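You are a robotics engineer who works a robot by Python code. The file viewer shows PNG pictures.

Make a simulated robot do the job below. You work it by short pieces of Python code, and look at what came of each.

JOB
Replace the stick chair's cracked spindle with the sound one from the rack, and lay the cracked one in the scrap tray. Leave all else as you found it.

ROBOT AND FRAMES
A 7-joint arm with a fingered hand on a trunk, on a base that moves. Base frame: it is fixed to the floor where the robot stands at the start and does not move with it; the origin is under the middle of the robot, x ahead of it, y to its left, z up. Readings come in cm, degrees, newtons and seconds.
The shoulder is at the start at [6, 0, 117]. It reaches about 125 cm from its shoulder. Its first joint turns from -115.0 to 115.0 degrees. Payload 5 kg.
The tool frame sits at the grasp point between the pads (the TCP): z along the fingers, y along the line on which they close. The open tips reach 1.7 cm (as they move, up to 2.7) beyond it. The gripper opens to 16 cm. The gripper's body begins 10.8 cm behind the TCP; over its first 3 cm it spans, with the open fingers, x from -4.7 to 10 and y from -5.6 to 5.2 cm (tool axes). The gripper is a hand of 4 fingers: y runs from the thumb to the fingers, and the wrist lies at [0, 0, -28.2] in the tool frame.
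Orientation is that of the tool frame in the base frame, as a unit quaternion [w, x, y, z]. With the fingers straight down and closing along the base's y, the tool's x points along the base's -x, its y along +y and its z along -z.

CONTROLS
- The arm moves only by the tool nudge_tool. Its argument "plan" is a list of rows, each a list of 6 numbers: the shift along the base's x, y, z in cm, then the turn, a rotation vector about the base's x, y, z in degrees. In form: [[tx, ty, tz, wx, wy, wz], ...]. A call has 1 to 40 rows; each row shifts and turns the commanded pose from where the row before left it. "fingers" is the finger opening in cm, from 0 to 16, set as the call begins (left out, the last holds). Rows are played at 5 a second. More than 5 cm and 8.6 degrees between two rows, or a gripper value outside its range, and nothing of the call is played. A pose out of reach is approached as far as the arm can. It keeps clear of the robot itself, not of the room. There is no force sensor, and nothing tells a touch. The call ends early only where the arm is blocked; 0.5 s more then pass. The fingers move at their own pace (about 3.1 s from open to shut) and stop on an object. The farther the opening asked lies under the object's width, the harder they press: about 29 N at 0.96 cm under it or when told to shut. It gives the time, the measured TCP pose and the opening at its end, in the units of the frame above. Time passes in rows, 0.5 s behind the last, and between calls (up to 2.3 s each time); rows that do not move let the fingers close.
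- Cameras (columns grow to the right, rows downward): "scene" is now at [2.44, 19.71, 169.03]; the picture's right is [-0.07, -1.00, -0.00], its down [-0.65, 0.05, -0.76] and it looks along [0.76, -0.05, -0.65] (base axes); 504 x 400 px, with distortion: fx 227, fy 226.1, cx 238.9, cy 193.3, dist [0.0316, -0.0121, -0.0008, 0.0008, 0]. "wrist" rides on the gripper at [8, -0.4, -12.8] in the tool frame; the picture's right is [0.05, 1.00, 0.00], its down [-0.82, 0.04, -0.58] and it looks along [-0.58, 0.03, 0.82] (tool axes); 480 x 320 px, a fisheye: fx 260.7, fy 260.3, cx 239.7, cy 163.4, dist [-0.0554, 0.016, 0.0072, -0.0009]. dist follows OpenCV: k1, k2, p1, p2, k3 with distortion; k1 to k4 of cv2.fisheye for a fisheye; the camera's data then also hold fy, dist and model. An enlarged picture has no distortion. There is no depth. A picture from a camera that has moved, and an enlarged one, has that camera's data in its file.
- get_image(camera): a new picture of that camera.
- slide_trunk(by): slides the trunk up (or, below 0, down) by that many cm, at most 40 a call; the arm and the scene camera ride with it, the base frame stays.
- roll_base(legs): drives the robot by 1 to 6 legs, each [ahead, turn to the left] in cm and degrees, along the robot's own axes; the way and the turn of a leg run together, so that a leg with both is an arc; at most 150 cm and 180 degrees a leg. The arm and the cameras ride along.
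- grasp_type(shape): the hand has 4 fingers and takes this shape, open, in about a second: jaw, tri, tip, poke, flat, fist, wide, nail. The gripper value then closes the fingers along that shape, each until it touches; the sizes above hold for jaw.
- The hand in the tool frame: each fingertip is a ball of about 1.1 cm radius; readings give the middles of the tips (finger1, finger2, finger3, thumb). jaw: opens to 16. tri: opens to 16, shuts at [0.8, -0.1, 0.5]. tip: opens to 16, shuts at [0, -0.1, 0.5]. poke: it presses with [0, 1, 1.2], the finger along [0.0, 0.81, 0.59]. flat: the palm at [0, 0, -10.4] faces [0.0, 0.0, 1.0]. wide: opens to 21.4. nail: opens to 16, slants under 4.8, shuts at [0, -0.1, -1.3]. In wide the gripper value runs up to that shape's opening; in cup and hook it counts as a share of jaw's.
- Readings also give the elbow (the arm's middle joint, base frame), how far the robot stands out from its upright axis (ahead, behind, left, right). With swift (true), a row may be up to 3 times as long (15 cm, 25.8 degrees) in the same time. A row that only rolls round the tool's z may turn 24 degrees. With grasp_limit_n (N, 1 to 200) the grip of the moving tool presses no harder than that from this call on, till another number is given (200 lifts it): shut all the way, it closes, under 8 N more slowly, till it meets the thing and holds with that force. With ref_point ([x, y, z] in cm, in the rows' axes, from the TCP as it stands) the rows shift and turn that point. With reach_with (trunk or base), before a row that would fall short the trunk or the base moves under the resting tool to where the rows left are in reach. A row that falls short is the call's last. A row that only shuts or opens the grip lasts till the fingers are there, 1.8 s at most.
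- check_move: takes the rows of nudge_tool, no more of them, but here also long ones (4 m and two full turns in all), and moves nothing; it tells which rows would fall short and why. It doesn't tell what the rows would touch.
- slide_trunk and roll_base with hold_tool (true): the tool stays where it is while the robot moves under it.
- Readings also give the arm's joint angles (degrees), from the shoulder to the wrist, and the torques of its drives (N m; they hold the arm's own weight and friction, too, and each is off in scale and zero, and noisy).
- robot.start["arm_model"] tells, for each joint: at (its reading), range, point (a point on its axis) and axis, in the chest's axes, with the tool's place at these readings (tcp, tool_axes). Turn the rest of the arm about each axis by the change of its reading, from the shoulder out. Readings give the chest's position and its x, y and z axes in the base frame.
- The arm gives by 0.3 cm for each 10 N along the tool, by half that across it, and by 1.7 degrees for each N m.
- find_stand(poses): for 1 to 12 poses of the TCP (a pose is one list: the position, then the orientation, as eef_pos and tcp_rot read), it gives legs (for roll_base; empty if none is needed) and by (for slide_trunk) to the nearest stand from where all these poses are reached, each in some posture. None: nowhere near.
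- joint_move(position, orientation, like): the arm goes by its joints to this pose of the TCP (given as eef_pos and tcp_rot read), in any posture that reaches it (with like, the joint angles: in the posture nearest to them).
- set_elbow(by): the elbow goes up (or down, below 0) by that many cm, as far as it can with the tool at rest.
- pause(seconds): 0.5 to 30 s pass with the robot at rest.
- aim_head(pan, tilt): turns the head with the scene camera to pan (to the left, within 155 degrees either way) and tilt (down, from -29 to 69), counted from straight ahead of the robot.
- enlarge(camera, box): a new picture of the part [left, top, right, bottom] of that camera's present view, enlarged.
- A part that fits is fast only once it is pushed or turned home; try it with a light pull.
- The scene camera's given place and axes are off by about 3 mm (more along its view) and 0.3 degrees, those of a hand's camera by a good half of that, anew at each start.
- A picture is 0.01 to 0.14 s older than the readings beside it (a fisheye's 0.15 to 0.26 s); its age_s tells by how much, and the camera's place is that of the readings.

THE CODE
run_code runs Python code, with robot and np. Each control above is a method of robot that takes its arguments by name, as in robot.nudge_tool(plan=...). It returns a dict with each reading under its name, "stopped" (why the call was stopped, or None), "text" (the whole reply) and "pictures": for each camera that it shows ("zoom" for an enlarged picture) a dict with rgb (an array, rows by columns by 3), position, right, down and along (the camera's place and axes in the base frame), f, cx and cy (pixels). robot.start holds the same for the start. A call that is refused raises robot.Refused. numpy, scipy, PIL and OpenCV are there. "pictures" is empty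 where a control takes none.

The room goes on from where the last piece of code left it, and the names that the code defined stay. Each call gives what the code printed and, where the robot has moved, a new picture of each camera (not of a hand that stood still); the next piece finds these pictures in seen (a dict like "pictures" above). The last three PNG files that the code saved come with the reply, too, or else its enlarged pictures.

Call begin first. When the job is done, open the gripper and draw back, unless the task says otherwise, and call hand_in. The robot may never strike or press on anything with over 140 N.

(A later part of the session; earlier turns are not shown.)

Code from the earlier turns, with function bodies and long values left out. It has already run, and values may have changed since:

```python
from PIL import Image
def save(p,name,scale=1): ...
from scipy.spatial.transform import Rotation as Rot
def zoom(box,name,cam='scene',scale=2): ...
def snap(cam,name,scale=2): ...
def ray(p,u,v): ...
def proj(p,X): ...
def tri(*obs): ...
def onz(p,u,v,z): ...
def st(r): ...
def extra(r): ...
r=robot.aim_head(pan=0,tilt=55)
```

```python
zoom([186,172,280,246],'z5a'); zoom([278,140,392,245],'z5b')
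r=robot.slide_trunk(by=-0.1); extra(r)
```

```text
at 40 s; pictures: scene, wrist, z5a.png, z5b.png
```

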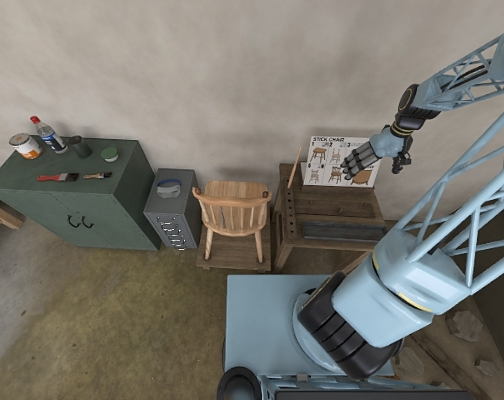

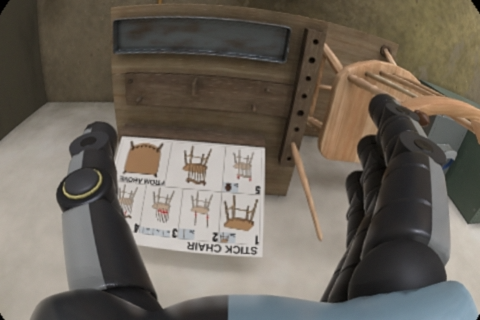

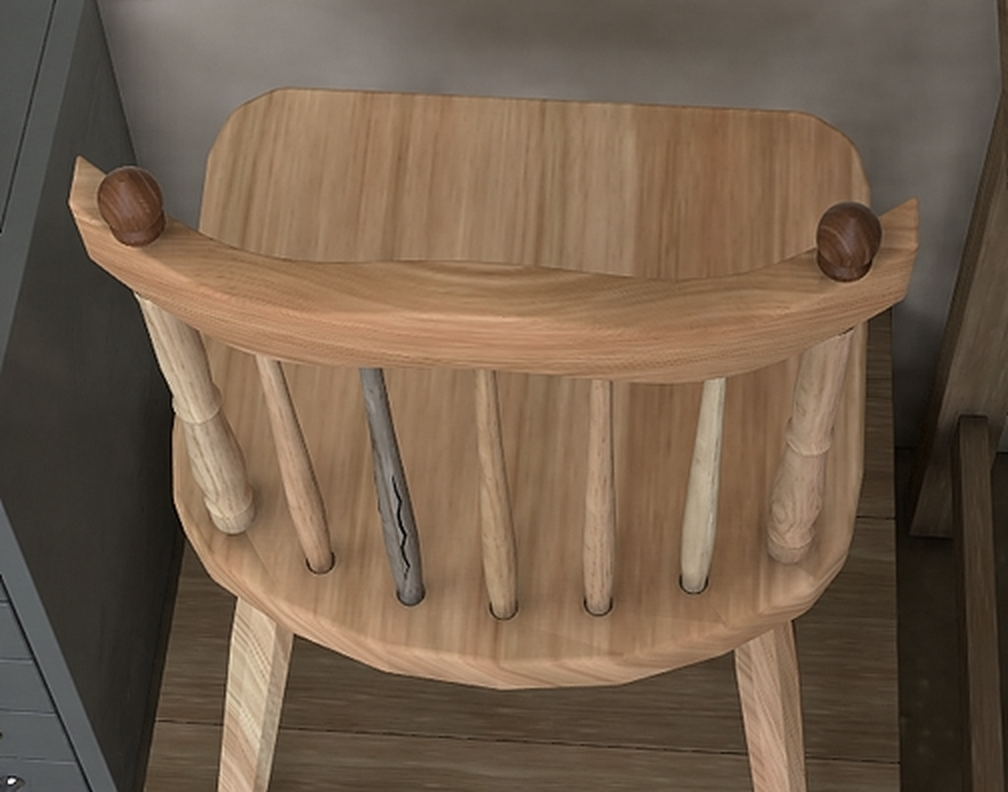

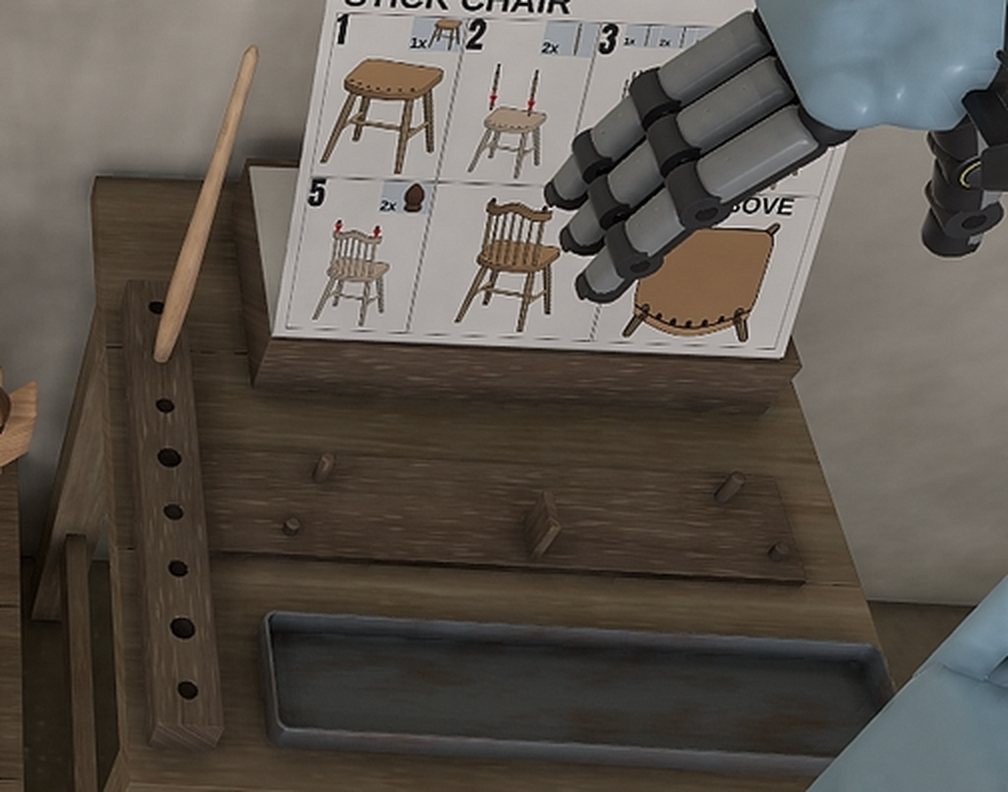

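```python
r=robot.slide_trunk(by=-35,hold_tool=True); st(r); extra(r)
r=robot.aim_head(pan=0,tilt=42); snap('scene','s6')
```

```text
{'stopped': None, 'clock': 45.9, 'eef_pos': [141.55, -3.27, 130.51], 'tcp_rot': [0.001, -0.523, 0.852, 0.0], 'width': 16.0, 'joint angles': [53.2, 10.2, 27.6, 86.4, -4.7, 84.4, -115.6], 'elbow': [104.79, -31.29, 158.8], 'robot x, y, heading': [90.06, -40.49, 63.2], 'trunk travel left (down, up)': [-45.9, 53.1]}
at 47 s; pictures: scene, wrist, s6.png
```

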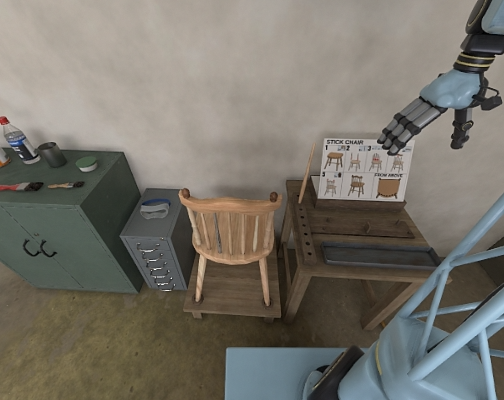

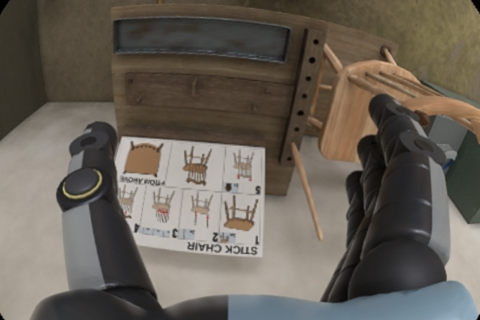

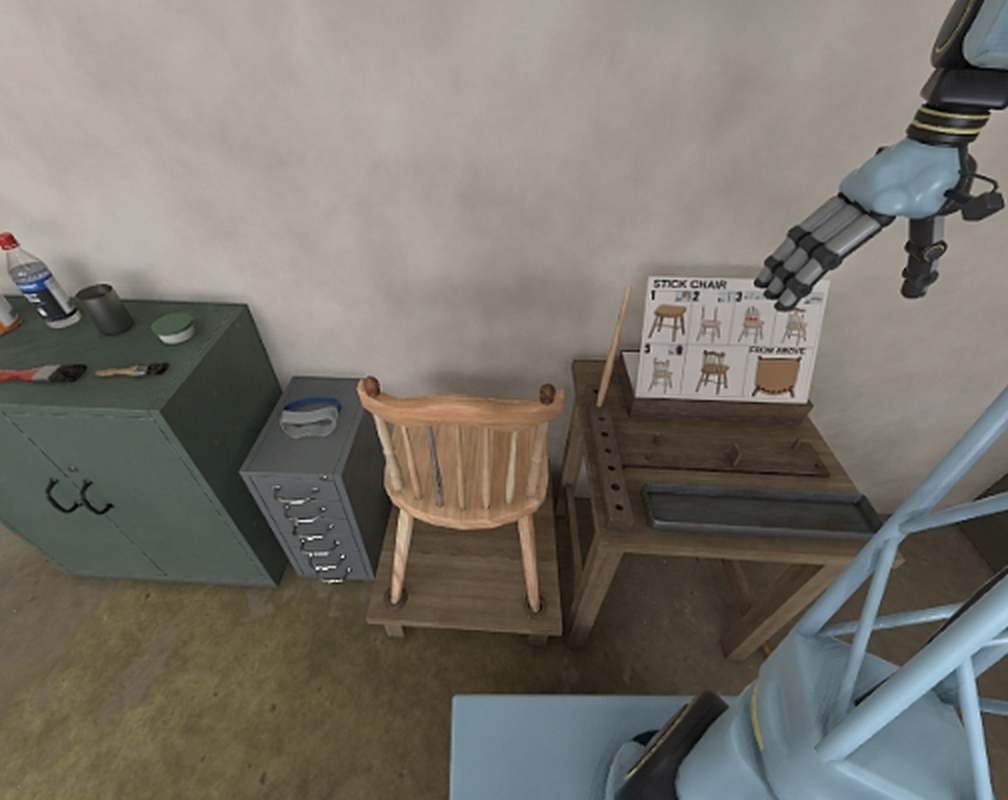

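```python
zoom([174,178,288,268],'z6a'); zoom([290,178,422,282],'z6b')
r=robot.slide_trunk(by=-30,hold_tool=True); st(r); extra(r)
r=robot.aim_head(pan=0,tilt=28); snap('scene','s7')
```

```text
{'stopped': None, 'clock': 47.8, 'eef_pos': [141.67, -3.2, 130.34], 'tcp_rot': [0.001, -0.523, 0.852, 0.0], 'width': 16.0, 'joint angles': [53.2, 10.2, 27.7, 85.1, -4.7, 85.8, -115.6], 'elbow': [104.81, -31.29, 157.47], 'robot x, y, heading': [90.06, -40.49, 63.2], 'trunk travel left (down, up)': [-44.7, 54.3]}
>> out of reach, approached as far as the arm can: row 1
at 49 s; pictures: scene, wrist, z6a.png, z6b.png, s7.png
```

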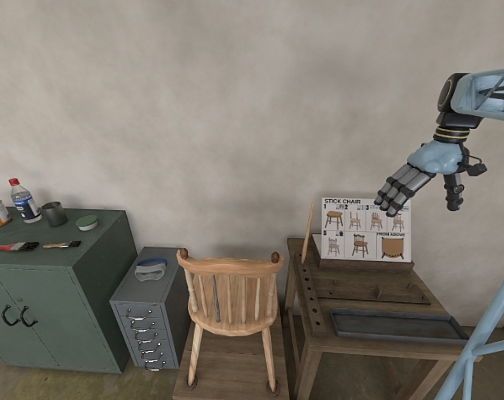

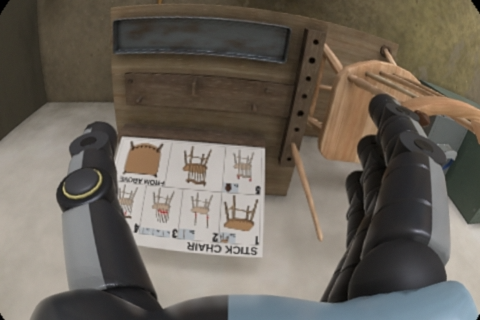

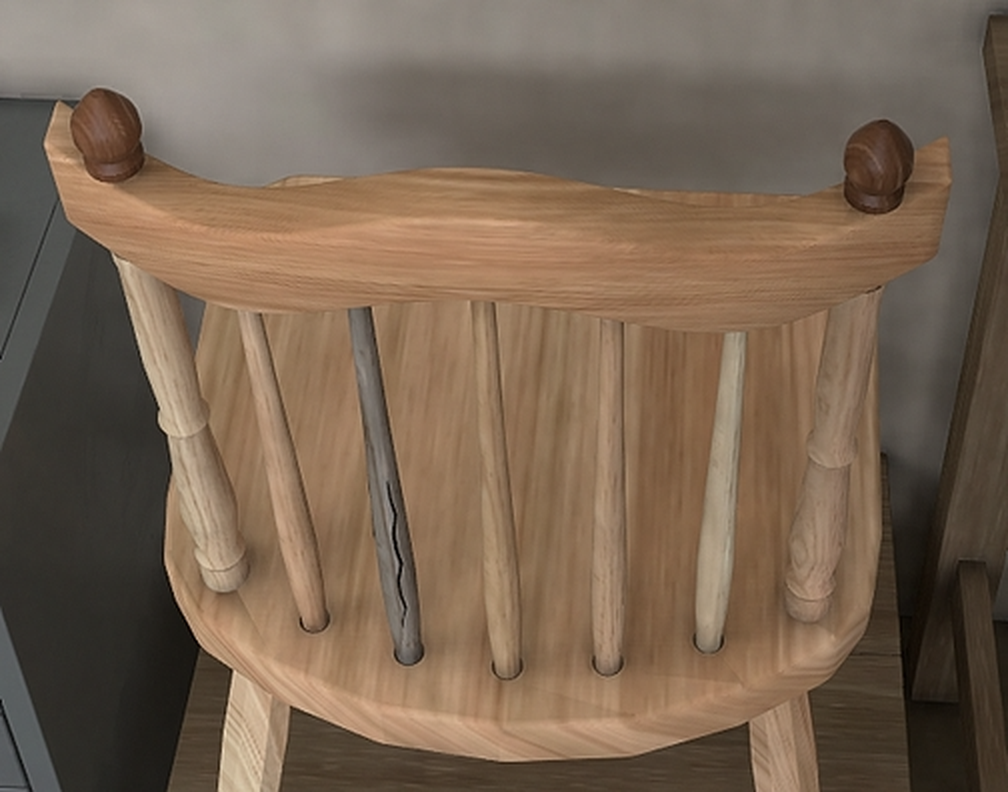

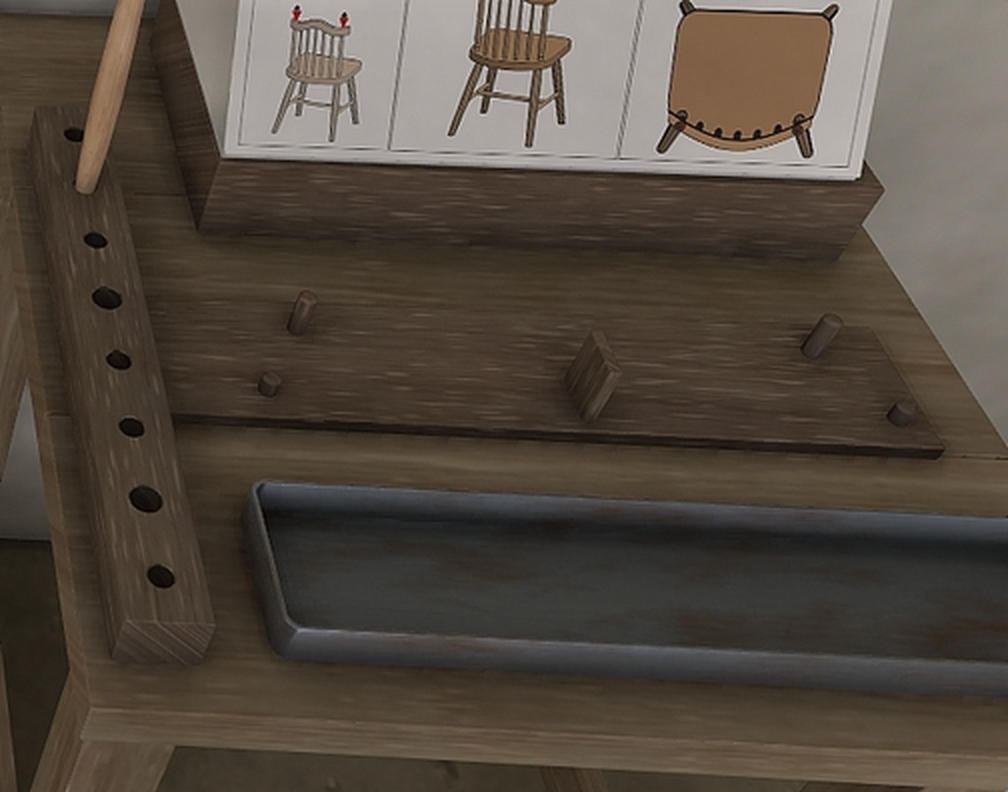

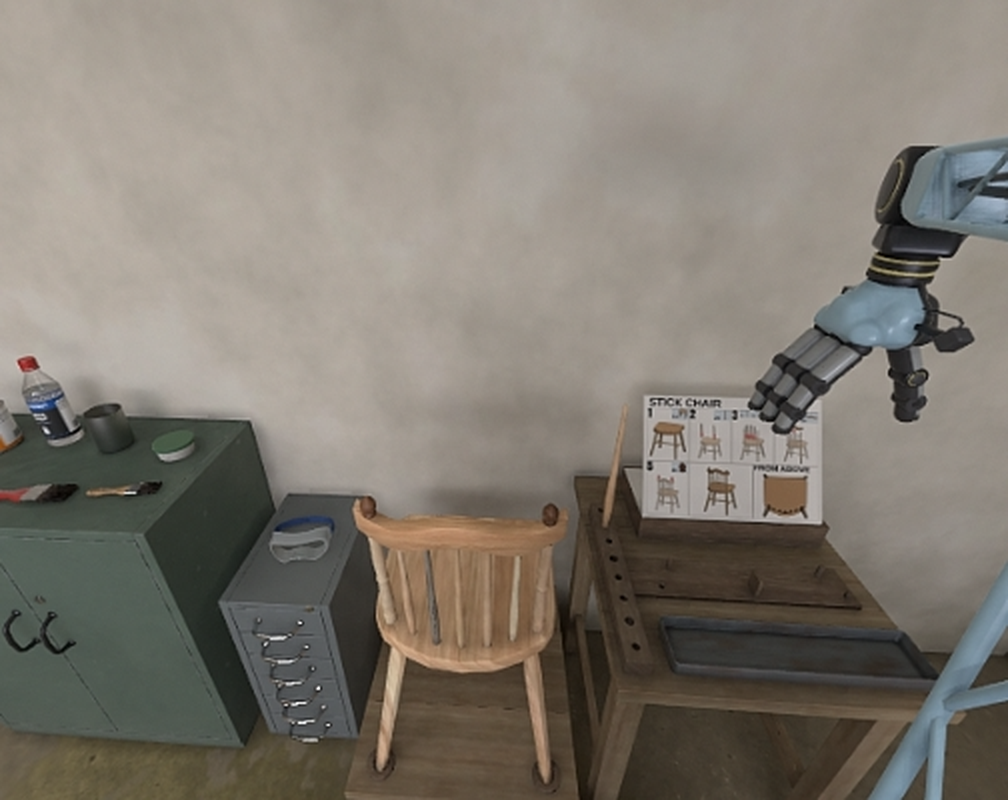

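```python
TH=np.radians(-30.0)
def setframe(th):
    global U,W,RW
    U=np.array([np.cos(th),np.sin(th),0]); W=np.array([-np.sin(th),np.cos(th),0]); RW=np.stack([U,W,[0,0,1]],1)
setframe(TH)
toR=lambda X: np.asarray(X)@RW
toB=lambda Q: np.asarray(Q)@RW.T
F={'knobL':[('z0a',352,345),('z2a',367,393),('z4a',144,356),('z5a',130,199),('z6a',106,125)],
'knobR':[('z0a',661,50),('z2a',650,110),('z4a',842,133),('z5a',849,235),('z6a',879,158)],
's1':[('z0a',467,745),('z2a',423,670),('z4a',272,599),('z5a',319,561),('z6a',314,620)],
's2':[('z0a',533,698),('z2a',481,633),('z4a',374,595),('z5a',411,593),('z6a',409,653)],
's3':[('z0a',582,646),('z2a',526,590),('z4a',468,573),('z5a',504,606),('z6a',507,668)],
's4':[('z0a',615,592),('z2a',560,541),('z4a',554,531),('z5a',598,603),('z6a',608,664)],
's5':[('z4a',631,473),('z5a',694,582),('z6a',709,642)],
'rack0':[('z0b',77,429),('z2b',198,426),('z4b',109,296),('z5b',157,307),('z6b',74,134)],
'rack1':[('z0b',144,452),('z2b',251,451),('z4b',137,344),('z5b',161,356),('z6b',85,186)],
'rack2':[('z2b',305,475),('z4b',166,393),('z5b',165,405),('z6b',95,240)],
'rack7':[('z0b',589,578),('z2b',597,609),('z4b',333,676),('z5b',187,690),('z6b',161,576)],
'newtop':[('z2b',252,58),('z4b',230,44),('z5b',252,48)],
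'pegLfar':[('z0b',583,171),('z2b',636,214),('z4b',671,286),('z5b',738,478),('z6b',832,320)],
'pegLnear':[('z0b',376,389),('z4b',334,392),('z5b',327,459),('z6b',307,297)],
'pegSfar':[('z0b',662,192),('z2b',703,237),('z4b',731,337),('z5b',782,547),('z6b',906,407)],
'pegSnear':[('z0b',425,453),('z2b',476,472),('z4b',329,468),('z5b',292,523),('z6b',269,379)],
'tray_nl':[('z0b',672,537),('z2b',667,575),('z4b',428,677),('z5b',279,729),('z6b',295,628)],
'tray_fl':[('z0b',531,497),('z2b',558,522),('z4b',360,565),('z5b',266,614),('z6b',254,484)],
'tray_fr':[('z0b',795,182),('z2b',815,239),('z4b',850,402),('z5b',874,646)],
'tray_nr':[('z0b',915,208),('z2b',915,274),('z4b',931,492)],
'railLf':[('z4a',50,326),('z5a',78,156),('z6a',58,100),('z0a',260,396),('z2a',287,420)],
'railRf':[('z4a',863,67),('z5a',917,198),('z6a',946,136)],
}
for k,v in F.items():
    X,e=tri(*v); print(k,toR(X),e)
```

```text
knobL [ 54.46  72.98 105.8 ] [0.13 0.03 0.2  0.08 0.12]
knobR [ 87.19  72.76 105.97] [0.09 0.21 0.19 0.08 0.25]
s1 [59.9  73.99 68.42] [0.15 0.12 0.15 0.14 0.12]
s2 [65.4  72.37 68.19] [0.15 0.13 0.16 0.1  0.15]
s3 [70.84 71.77 68.23] [0.15 0.14 0.14 0.11 0.21]
s4 [76.3  72.24 68.38] [0.16 0.17 0.23 0.11 0.21]
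s5 [81.84 74.23 67.78] [0.17 0.1  0.13]
rack0 [104.6  102.74  79.39] [0.18 0.13 0.24 0.05 0.18]
rack1 [104.68  97.71  79.1 ] [0.16 0.2  0.21 0.09 0.14]
rack2 [104.61  92.54  79.25] [0.18 0.17 0.07 0.23]
rack7 [104.44  66.62  79.3 ] [0.14 0.21 0.21 0.09 0.17]
newtop [104.5   97.6  114.45] [0.03 0.11 0.11]
pegLfar [149.97  87.66  79.7 ] [0.12 0.26 0.2  0.11 0.25]
pegLnear [117.42  87.92  79.23] [0.24 0.32 0.11 0.04]
pegSfar [152.91  82.41  77.8 ] [0.07 0.16 0.2  0.05 0.25]
pegSnear [114.36  82.67  77.52] [0.14 0.19 0.22 0.03 0.25]
tray_nl [111.26  64.26  78.62] [0.26 0.28 0.39 0.25 0.27]
tray_fl [111.17  73.65  78.93] [0.23 0.42 0.41 0.22 0.36]
tray_fr [156.77  73.46  78.94] [0.18 0.21 0.12 0.14]
tray_nr [157.02  64.37  78.88] [0.37 0.14 0.37]
railLf [ 51.11  76.72 103.76] [0.16 0.12 0.1  0.22 0.17]
railRf [ 90.66  76.79 103.5 ] [0.18 0.09 0.1 ]
at 49 s; pictures: none, as the robot has not moved
```

```python
setframe(np.radians(-30.35))
def q2R(q): return Rot.from_quat([q[1],q[2],q[3],q[0]]).as_matrix()
def R2q(R):
    x,y,z,w=Rot.from_matrix(R).as_quat(); return [float(w),float(x),float(y),float(z)]
S={}
def upd(r):
    S['r']=r; S['p']=np.array(r['eef_pos']); S['R']=q2R(r['tcp_rot']); return r
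def show(r=None):
    r=r or S['r']
    R=RW.T@q2R(r['tcp_rot'])
    print('t',r['clock'],'p',toR(r['eef_pos']),'x',np.round(R[:,0],3).tolist(),'z',np.round(R[:,2],3).tolist(),'w',r['width'],'stop',r['stopped'],'J',r['joint angles'],'chest',r['chest position'][2]); extra(r)
def hold(n=1,**kw):
    return upd(robot.nudge_tool(plan=[[0]*6]*n,**kw))
upd(robot.pause(seconds=0.5))
for shape in ('jaw','tri','tip'):
    robot.grasp_type(shape=shape)
    for wd in (8,5,3,1.5,0):
        r=hold(4,fingers=wd); r=upd(robot.pause(seconds=0.8)); print(shape,wd,r['width'],r['fingertips'])
        if wd==3:
            zoom([370,100,490,220],'h_'+shape,scale=1); snap('wrist','hw_'+shape,1)
ims=[np.array(Image.open(f'h_{s}.png').resize((480,377))) for s in ('jaw','tri','tip')]
ims2=[np.array(Image.open(f'hw_{s}.png')) for s in ('jaw','tri','tip')]
Image.fromarray(np.vstack([np.hstack(ims),np.hstack(ims2)])).save('hand.png')
```

```text
jaw 8 7.93 [[2.93, 4.98, 0.65], [-0.04, 4.97, 0.59], [-2.98, 4.96, 0.62], [0.0, -5.33, 0.45]]
jaw 5 5.01 [[2.99, 3.63, 0.56], [-0.01, 3.66, 0.62], [-3.02, 3.6, 0.63], [-0.01, -3.78, 0.46]]
jaw 3 2.94 [[2.98, 2.61, 0.65], [0.02, 2.57, 0.69], [-3.04, 2.6, 0.73], [-0.01, -2.81, 0.41]]
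jaw 1.5 1.38 [[2.98, 1.82, 0.6], [0.05, 1.8, 0.5], [-3.04, 1.81, 0.57], [0.06, -2.01, 0.4]]
jaw 0 0.0 [[2.94, 0.18, 0.55], [0.02, 1.18, 0.77], [-3.01, 0.17, 0.52], [0.02, -0.69, 0.28]]
tri 8 7.93 [[2.95, 5.1, 0.55], [0.03, 5.08, 0.68], [-3.04, 12.56, -1.47], [-0.04, -5.23, 0.34]]
tri 5 5.02 [[3.02, 3.49, 0.66], [-0.02, 3.46, 0.54], [-3.05, 12.27, -1.46], [-0.01, -3.72, 0.45]]
tri 3 3.09 [[3.02, 2.44, 0.59], [-0.09, 2.56, 0.64], [-3.07, 12.46, -1.41], [0.05, -2.76, 0.41]]
tri 1.5 1.6 [[3.03, 1.77, 0.6], [0.01, 1.83, 0.61], [-3.02, 12.3, -1.3], [-0.03, -2.04, 0.4]]
tri 0 0.0 [[3.0, -1.05, -0.19], [-0.01, 1.13, 0.7], [-3.11, 10.23, 0.25], [-0.06, -0.41, 0.22]]
tip 8 7.97 [[2.94, 12.51, -1.5], [-0.01, 4.95, 0.56], [-2.97, 12.5, -1.46], [-0.01, -5.36, 0.41]]
tip 5 4.89 [[2.94, 12.51, -1.5], [-0.02, 3.6, 0.74], [-2.97, 12.5, -1.46], [0.06, -3.78, 0.47]]
tip 3 2.98 [[3.03, 12.4, -1.5], [0.03, 2.43, 0.59], [-2.97, 12.36, -1.54], [-0.06, -2.72, 0.42]]
tip 1.5 1.61 [[3.05, 12.31, -1.33], [0.05, 1.74, 0.64], [-3.01, 12.32, -1.36], [0.02, -1.99, 0.4]]
tip 0 0.01 [[3.0, 9.98, 0.27], [-0.02, 0.68, 0.58], [-2.93, 10.32, 0.13], [0.01, -0.87, 0.28]]
at 95 s; pictures: scene, wrist, h_tip.png, hw_tip.png, hand.png
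```

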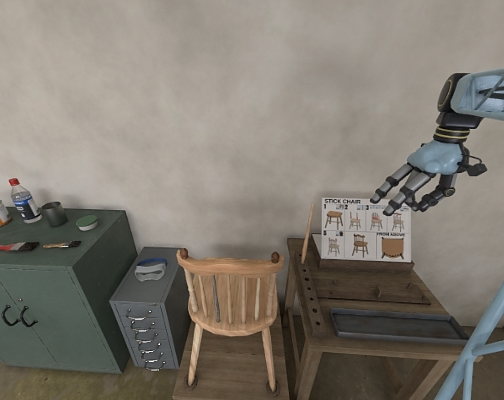

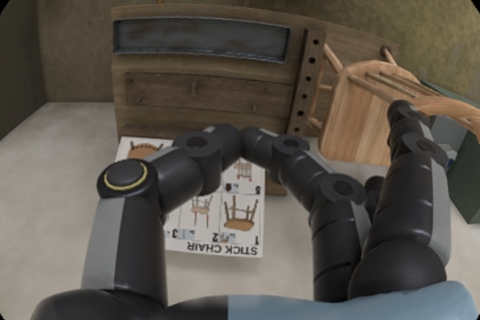

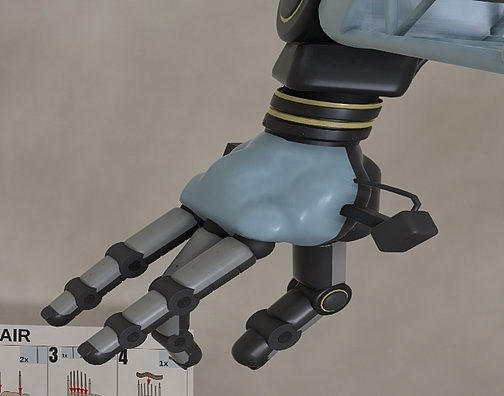

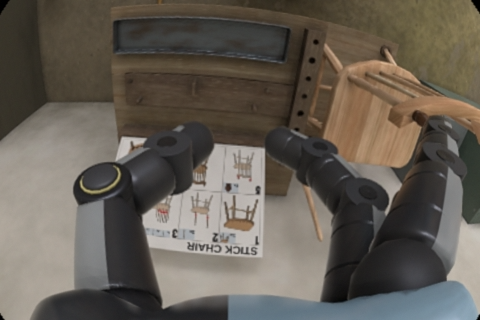

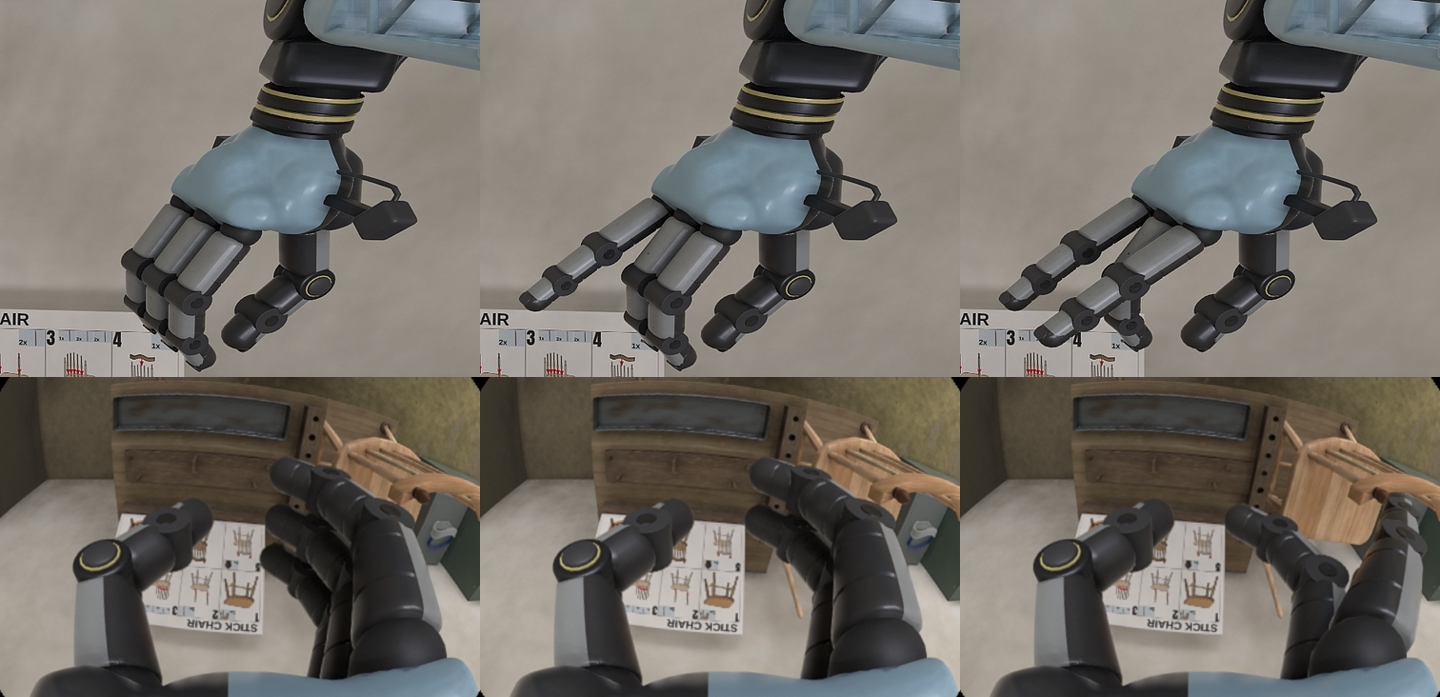

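```python
show()
for k,v in {'manualbase':[('z6b',198,230),('z5b',252,385),('z4b',221,343)],'manualtop':[('s6',648,277),('s5',622,272),('s4',603,302)],'blocktop':[('z6b',609,366),('z5b',553,524),('z4b',557,391)],'boardfr':[('z6b',944,449),('z5b',806,578),('z4b',758,360)],'tab':[('z6b',87,708),('z4b',306,787),('z0b',650,700)]}.items():
    X,e=tri(*v); print(k,toR(X),e)
def ori(x,z):
    z=np.array(z,float); z/=np.linalg.norm(z); x=np.array(x,float); x-=z*(x@z); x/=np.linalg.norm(x)
    return np.stack([x,np.cross(z,x),z],1)   # room frame
def rows_to(p0,R0,p1,R1,step=3.0,ang=6.0,ease=True):
    dp=p1-p0; rv=Rot.from_matrix(R1@R0.T).as_rotvec(degrees=True)
    n=int(np.ceil(max(np.linalg.norm(dp)/step,np.linalg.norm(rv)/ang,1e-9)))
    n=max(n,1)
    w=[1.0]*n
    if ease and n>=3: w=[0.35,0.7]+[1.0]*(n-2)+[0.7,0.35]
    w=np.array(w)/sum(w)
    return [[float(a) for a in np.r_[dp*k,rv*k]] for k in w]
C={'p':S['p'].copy(),'R':S['R'].copy()}
def play(rows,**kw):
    for i in range(0,len(rows),40):
        r=upd(robot.nudge_tool(plan=rows[i:i+40],**kw))
        if r['stopped'] or 'out of reach' in r['text'] or 'short' in r['text']:
            extra(r); print('STOP',r['stopped']); C['p']=S['p'].copy(); C['R']=S['R'].copy(); return False
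    return True
def go(pR,RR=None,step=3.0,ang=6.0,frm='meas',quiet=False,**kw):
    p0,R0=(S['p'],S['R']) if frm=='meas' else (C['p'],C['R'])
    p1=toB(np.array(pR,float)); R1=R0 if RR is None else RW@RR
    rows=rows_to(p0,R0,p1,R1,step,ang)
    C['p']=p1; C['R']=R1
    ok=play(rows,**kw)
    if not quiet: show()
    return ok
def chk(pR,RR):
    dp=toB(np.array(pR,float))-S['p']; rv=Rot.from_matrix(RW@RR@S['R'].T).as_rotvec(degrees=True)
    r=robot.check_move(plan=[[float(a) for a in np.r_[dp,rv]]]); print(r['text'])
P=lambda: toR(S['p'])
Rr=lambda: RW.T@S['R']
upd(robot.grasp_type(shape='tri'))
upd(robot.slide_trunk(by=15,hold_tool=True)); show()
DOWN=ori([-1,0,0],[0,0,-1])
chk([57,72,122],DOWN)
```

```text
t 95.2 p [123.86  68.82 130.31] x [0.06, -0.998, 0.002] z [-0.001, -0.002, -1.0] w 0.01 stop None J [53.2, 10.2, 27.7, 85.2, -4.7, 85.7, -115.5] chest 109.22
manualbase [112.62  98.4   75.32] [0.18 0.15 0.18]
manualtop [112.59 113.69 108.39] [0.36 0.36 0.64]
blocktop [133.03  82.42  80.92] [0.06 0.07 0.05]
boardfr [154.89  81.78  75.63] [0.1  0.12 0.06]
tab [100.    61.56  74.82] [0.17 0.45 0.32]
t 98.9 p [123.81  68.76 130.33] x [0.06, -0.998, 0.002] z [-0.001, -0.002, -1.0] w 15.97 stop None J [52.8, 13.0, 26.9, 100.8, -6.2, 67.8, -114.1] chest 124.07
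every row is in reach
fingertips at the last pose, as now bent (base frame): [[87.5, 42.7, 121.4], [90.0, 41.1, 121.3], [94.4, 42.6, 123.5], [80.8, 25.3, 121.6]]
at 99 s; pictures: scene, wrist
```

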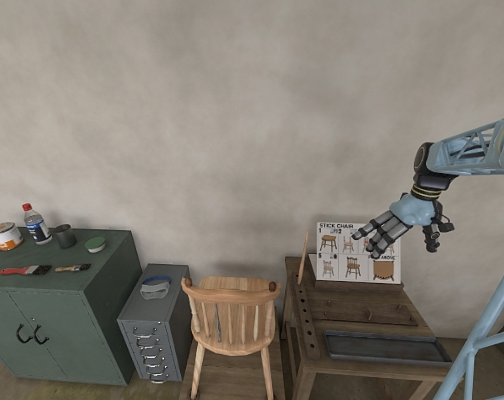

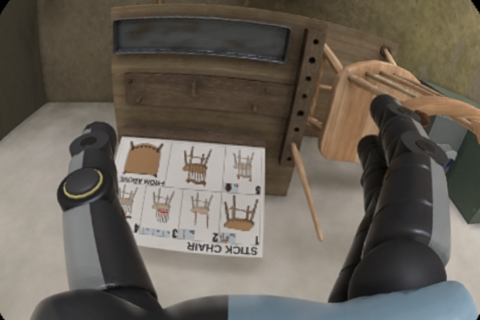

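```python
go([87.2,71,130],DOWN,step=4)
go([87.2,71,119],DOWN)
upd(robot.aim_head(pan=0,tilt=45))
snap('wrist','w1')
```

```text
t 102.9 p [ 87.14  70.97 130.16] x [-1.0, -0.006, -0.007] z [0.007, 0.004, -1.0] w 15.97 stop None J [18.1, 9.8, 29.0, 104.9, -5.7, 66.5, 16.2] chest 124.06
t 104.7 p [ 87.2   70.79 118.86] x [-1.0, 0.005, 0.002] z [-0.002, 0.001, -1.0] w 15.97 stop None J [18.1, 16.1, 29.7, 113.0, -9.7, 53.4, 20.3] chest 124.11
at 106 s; pictures: scene, wrist, w1.png
```

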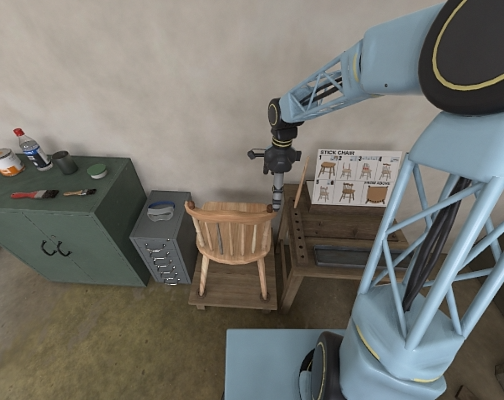

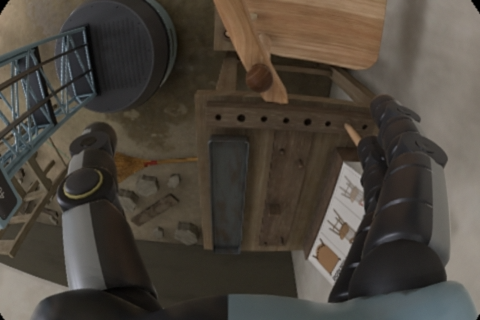

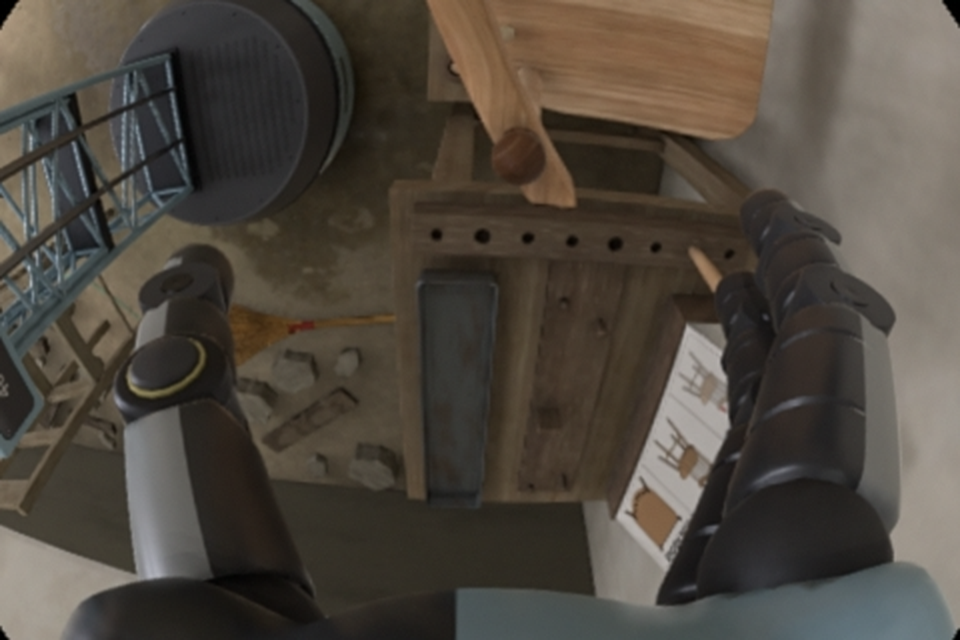

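```python
from scipy.optimize import least_squares
L={'s1':[('z0a',459,432),('z0a',467,735),('z2a',445,457),('z2a',424,660),('z4a',280,464),('z4a',273,590),('z5a',268,362),('z5a',317,552),('z6a',250,315),('z6a',313,612)],
's2':[('z0a',535,365),('z0a',534,690),('z2a',513,410),('z2a',482,625),('z4a',405,448),('z4a',376,588),('z5a',371,371),('z5a',409,585),('z6a',360,310),('z6a',408,645)],
's3':[('z0a',594,300),('z0a',583,640),('z2a',568,350),('z2a',527,585),('z4a',524,412),('z4a',470,568),('z5a',486,372),('z5a',503,598),('z6a',483,304),('z6a',507,660)],
's4':[('z0a',630,260),('z0a',616,585),('z4a',623,377),('z4a',557,525),('z5a',601,383),('z5a',598,595),('z6a',611,323),('z6a',608,655)],
'pL':[('z0a',362,478),('z0a',383,780),('z2a',362,487),('z2a',350,700),('z4a',153,447),('z4a',162,585),('z5a',162,310),('z5a',233,515),('z6a',143,275),('z6a',224,570)]}
def linefit(obs,z0=68.3):
    def res(x):
        p=toB([x[0],x[1],z0]); d=toB([x[2],x[3],1.]); o=[]
        for ob in obs:
            c,r=ray(*ob); n=np.cross(r,d); n/=np.linalg.norm(n); o.append((p-c)@n)
        return o
    s=least_squares(res,[70,72,0,0]); return s.x,np.array(s.fun)
for k,v in L.items():
    x,e=linefit(v); print(k,x[:2],np.degrees(np.arctan(x[2:])),e)
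zoom([215,30,305,120],'w1z',cam='wrist')
print(proj('w1z',toB([87.19,72.76,105.97])))
print(toR(tri(*F['knobR'])[0]))
```

```text
s1 [59.44 74.29] [-0.08 -5.76] [-0.07 -0.03  0.04  0.03  0.06 -0.01  0.    0.05 -0.03 -0.05]
s2 [64.9  72.66] [-0.1  -5.68] [-0.07 -0.12  0.01  0.09  0.07  0.04  0.01  0.02 -0.04 -0.04]
s3 [70.35 72.14] [ 0.03 -5.77] [-0.1  -0.17  0.02  0.09  0.11  0.09 -0.05  0.01  0.01 -0.04]
s4 [75.78 72.62] [-0.04 -5.6 ] [-0.07 -0.13  0.08  0.16 -0.01  0.02 -0.02 -0.07]
pL [53.92 77.05] [-0.06 -6.08] [-0.04 -0.05  0.12  0.05 -0.14  0.    0.09  0.01  0.   -0.01]
[[432.82 632.4 ]]
[ 86.75  73.29 105.97]
at 106 s; pictures: w1z.png
```

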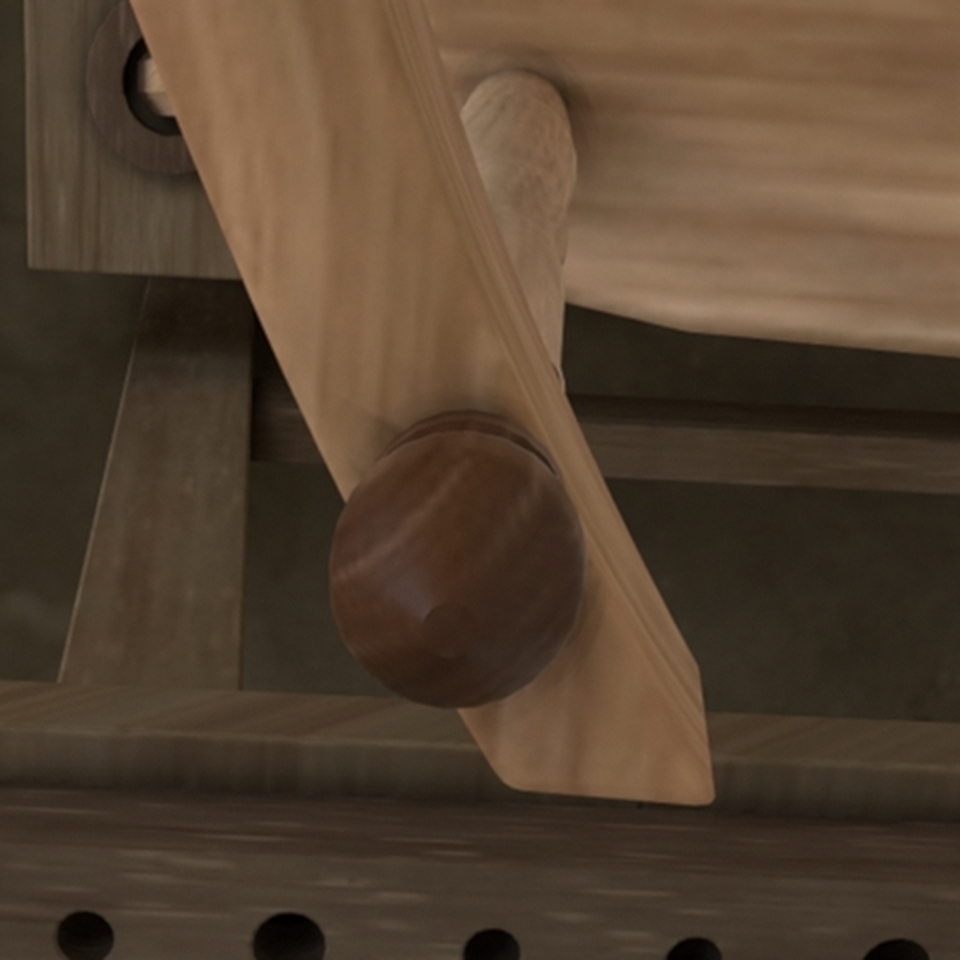

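```python
LEAN=np.radians(5.75); A=np.array([0,-np.sin(LEAN),np.cos(LEAN)])
def rz(d): return Rot.from_euler('z',d,degrees=True).as_matrix()
def rx(d): return Rot.from_euler('x',d,degrees=True).as_matrix()
def ry(d): return Rot.from_euler('y',d,degrees=True).as_matrix()
def zat(XR,half,name,cam='wrist',scale=1,full=None):
    p=full or robot.get_image(camera=cam)['pictures'][cam]
    u,v=proj(p,toB(XR))[0]; H,Wd=p['rgb'].shape[:2]
    u=np.clip(u,half,Wd-half); v=np.clip(v,half,H-half)
    q=zoom([u-half,v-half,u+half,v+half],name,cam,scale); q['cam']=cam; q['tcp']=(S['p'].copy(),S['R'].copy()); return q
def montage(names,out,cols=3,size=None):
    ims=[Image.open(n+'.png').convert('RGB') for n in names]
    w=max(i.width for i in ims); h=max(i.height for i in ims)
    M=Image.new('RGB',(w*cols,h*((len(ims)+cols-1)//cols)))
    for k,i in enumerate(ims): M.paste(i,((k%cols)*w,(k//cols)*h))
    M.save(out+'.png')
KR=np.array([86.75,73.29,105.97])
views=[([86.75,73,114],rz(0)@DOWN),([86.75,73,114],rz(70)@DOWN),([86.75,73,114],rz(140)@DOWN),([86.75,73,114],rz(-60)@DOWN),([84,70,113],rx(25)@DOWN),([84,73,113],ry(-25)@DOWN)]
for i,(pp,RR) in enumerate(views):
    go(pp,RR,frm='cmd'); upd(robot.pause(seconds=0.5))
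    zat(KR+[1.5,1.5,0],50,f'c{i}')
montage([f'c{i}' for i in range(6)],'m')
```

```text
t 106.8 p [ 86.62  73.17 113.93] x [-1.0, 0.004, -0.0] z [0.0, -0.008, -1.0] w 15.97 stop None J [15.5, 21.9, 27.8, 112.1, -13.1, 49.4, 23.0] chest 124.11
t 110.6 p [ 86.83  73.04 114.03] x [-0.342, -0.94, 0.006] z [0.002, -0.007, -1.0] w 15.97 stop None J [28.1, 25.5, 44.0, 112.1, -22.5, 51.5, -39.0] chest 124.11
t 114.2 p [ 86.89  73.06 113.97] x [0.768, -0.641, 0.005] z [0.006, -0.0, -1.0] w 15.97 stop None J [39.6, 32.8, 61.1, 112.4, -35.4, 56.0, -97.8] chest 124.12
>> out of reach, approached as far as the arm can: row 20 (row 20: joint 6, 7 at its end (1 is at the shoulder); short by 0.2 cm and 5.0 degrees)
STOP None
t 120.2 p [ 86.86  72.88 113.81] x [0.394, 0.919, 0.006] z [-0.002, 0.007, -1.0] w 15.97 stop None J [42.1, 94.8, 115.5, 113.2, -84.8, 115.0, -172.4] chest 124.18
>> out of reach, approached as far as the arm can: row 20 (row 20: joint 6, 7 at its end (1 is at the shoulder); short by 0.2 cm and 5.0 degrees)
>> out of reach, approached as far as the arm can: row 2 (row 2: joint 6, 7 at its end (1 is at the shoulder); short by 0.1 cm and 4.0 degrees)
STOP None
t 121.5 p [ 86.78  72.69 113.85] x [0.384, 0.923, 0.004] z [-0.003, 0.005, -1.0] w 15.97 stop None J [42.0, 94.7, 115.5, 113.4, -84.5, 115.0, -172.5] chest 124.18
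>> out of reach, approached as far as the arm can: row 2 (row 2: joint 6, 7 at its end (1 is at the shoulder); short by 0.1 cm and 4.0 degrees)
>> out of reach, approached as far as the arm can: row 2 (row 2: joint 6, 7 at its end (1 is at the shoulder); short by 0.1 cm and 4.0 degrees)
STOP None
t 122.7 p [ 86.69  72.42 113.96] x [0.382, 0.924, 0.013] z [0.005, 0.012, -1.0] w 15.97 stop None J [41.9, 94.4, 115.2, 113.6, -84.4, 115.1, -172.1] chest 124.18
>> out of reach, approached as far as the arm can: row 2 (row 2: joint 6, 7 at its end (1 is at the shoulder); short by 0.1 cm and 4.0 degrees)
at 123 s; pictures: scene, wrist, c4.png, c5.png, m.png
```

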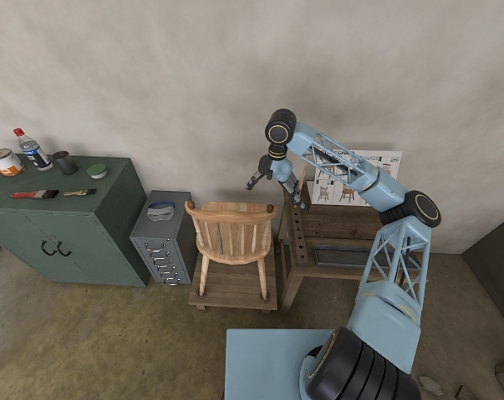

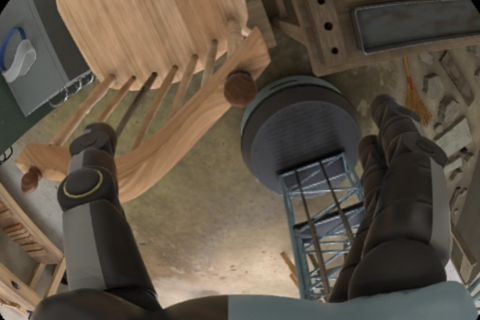

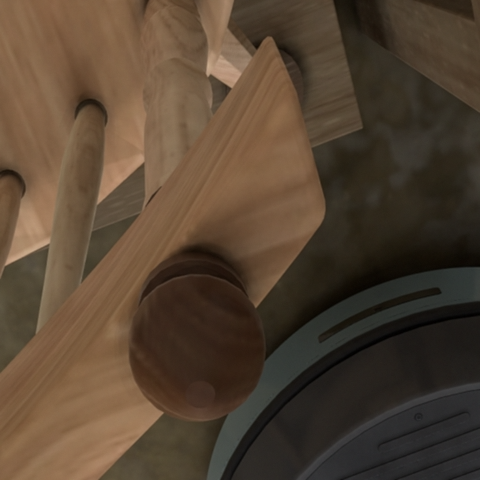

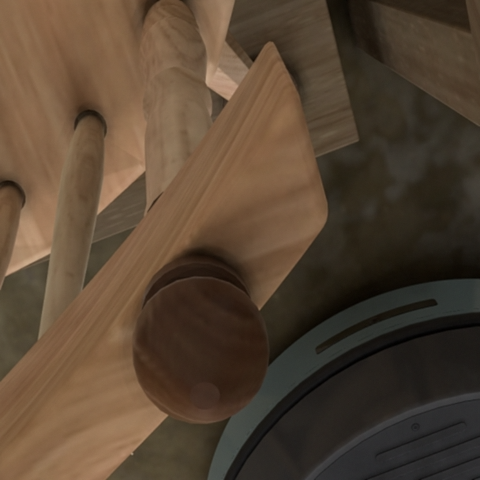

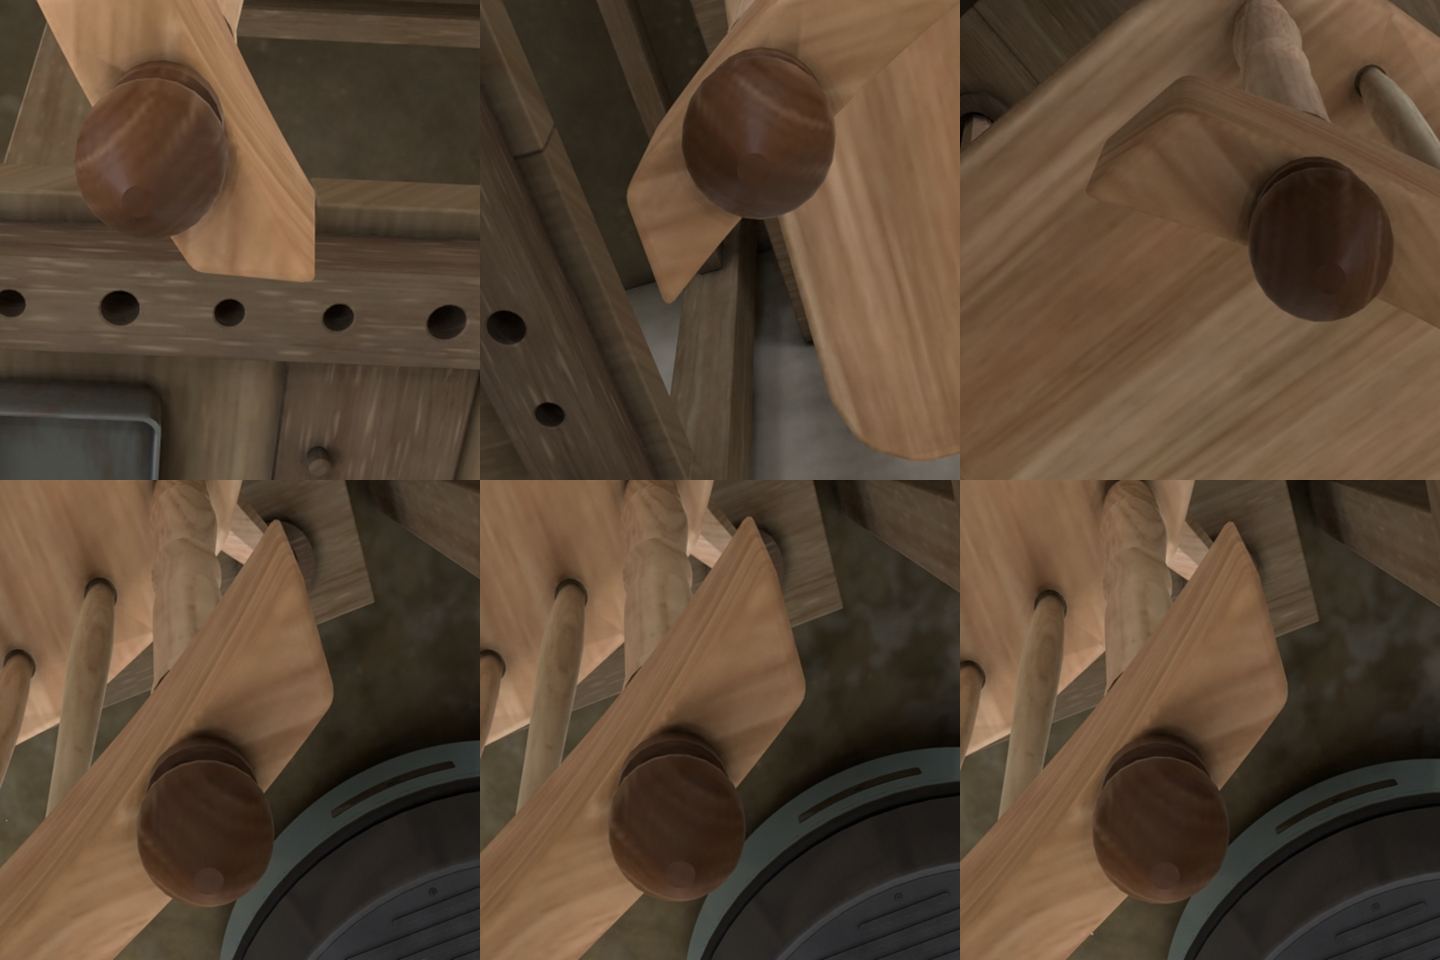

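```python
class Halt(Exception): pass
def play(rows,**kw):
    for i in range(0,len(rows),40):
        r=upd(robot.nudge_tool(plan=rows[i:i+40],**kw))
        if r['stopped'] or 'out of reach' in r['text'] or 'short' in r['text']:
            show(r); C['p']=S['p'].copy(); C['R']=S['R'].copy(); raise Halt(str(r['stopped']))
    return True
print(S['r']['elbow'],toR(S['r']['elbow']))
go([86.75,72.5,118],rz(190)@DOWN)
go([86.75,72.5,120],rz(100)@DOWN)
go([86.75,72.5,120],rz(0)@DOWN)
print(toR(S['r']['elbow']))
```

```text
[137.49, -13.74, 122.05] [125.59  57.61 122.05]
t 126.8 p [ 86.59  72.46 117.9 ] x [0.984, 0.179, 0.002] z [0.002, 0.001, -1.0] w 15.97 stop None J [48.6, 70.9, 102.1, 111.2, -67.8, 93.7, -121.3] chest 124.21
t 130.8 p [ 86.5   72.55 120.15] x [0.176, -0.984, -0.0] z [0.003, 0.001, -1.0] w 15.97 stop None J [50.8, 55.8, 93.6, 109.9, -56.6, 81.9, -38.8] chest 124.15
t 135.1 p [ 86.93  72.43 119.9 ] x [-1.0, 0.009, -0.005] z [0.005, 0.005, -1.0] w 15.97 stop None J [49.0, 36.3, 76.6, 110.4, -39.6, 65.8, 47.2] chest 124.14
[116.46  40.51 163.95]
at 135 s; pictures: scene, wrist
```

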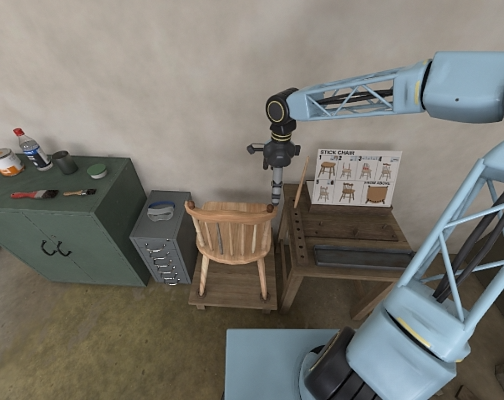

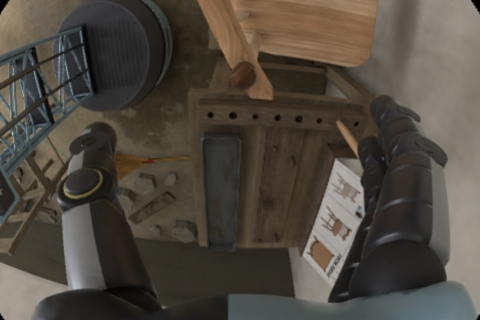

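```python
views=[([86.75,73,114],rz(-40)@DOWN),([85,68,113],rx(25)@DOWN),([82,73,113],ry(-25)@DOWN),([86.75,73,112],DOWN)]
for i,(pp,RR) in enumerate(views):
    go(pp,RR,frm='cmd'); upd(robot.pause(seconds=0.5))
    zat(KR+[1.5,1.5,0],50,f'c{i+6}')
montage([f'c{i}' for i in range(6,10)],'m',cols=2)
```

```text
t 137.3 p [ 86.98  72.95 113.9 ] x [-0.762, 0.648, -0.005] z [0.008, 0.001, -1.0] w 15.97 stop None J [40.4, 33.2, 62.2, 112.5, -36.1, 56.5, 83.2] chest 124.19
t 140.3 p [ 85.21  67.89 112.75] x [-1.0, 0.003, 0.0] z [0.001, 0.423, -0.906] w 15.97 stop None J [45.5, 16.8, 65.7, 136.0, -65.0, 26.0, 77.1] chest 124.17
t 142.9 p [ 82.08  73.08 112.84] x [-0.907, 0.003, -0.42] z [0.42, 0.002, -0.907] w 15.97 stop None J [18.3, 39.3, 55.8, 106.0, -52.3, 78.0, 63.7] chest 124.21
t 145.2 p [ 87.02  72.91 111.8 ] x [-1.0, 0.002, 0.002] z [-0.002, 0.006, -1.0] w 15.97 stop None J [43.5, 39.2, 67.9, 113.8, -44.0, 57.8, 49.6] chest 124.18
at 146 s; pictures: scene, wrist, c8.png, c9.png, m.png
```

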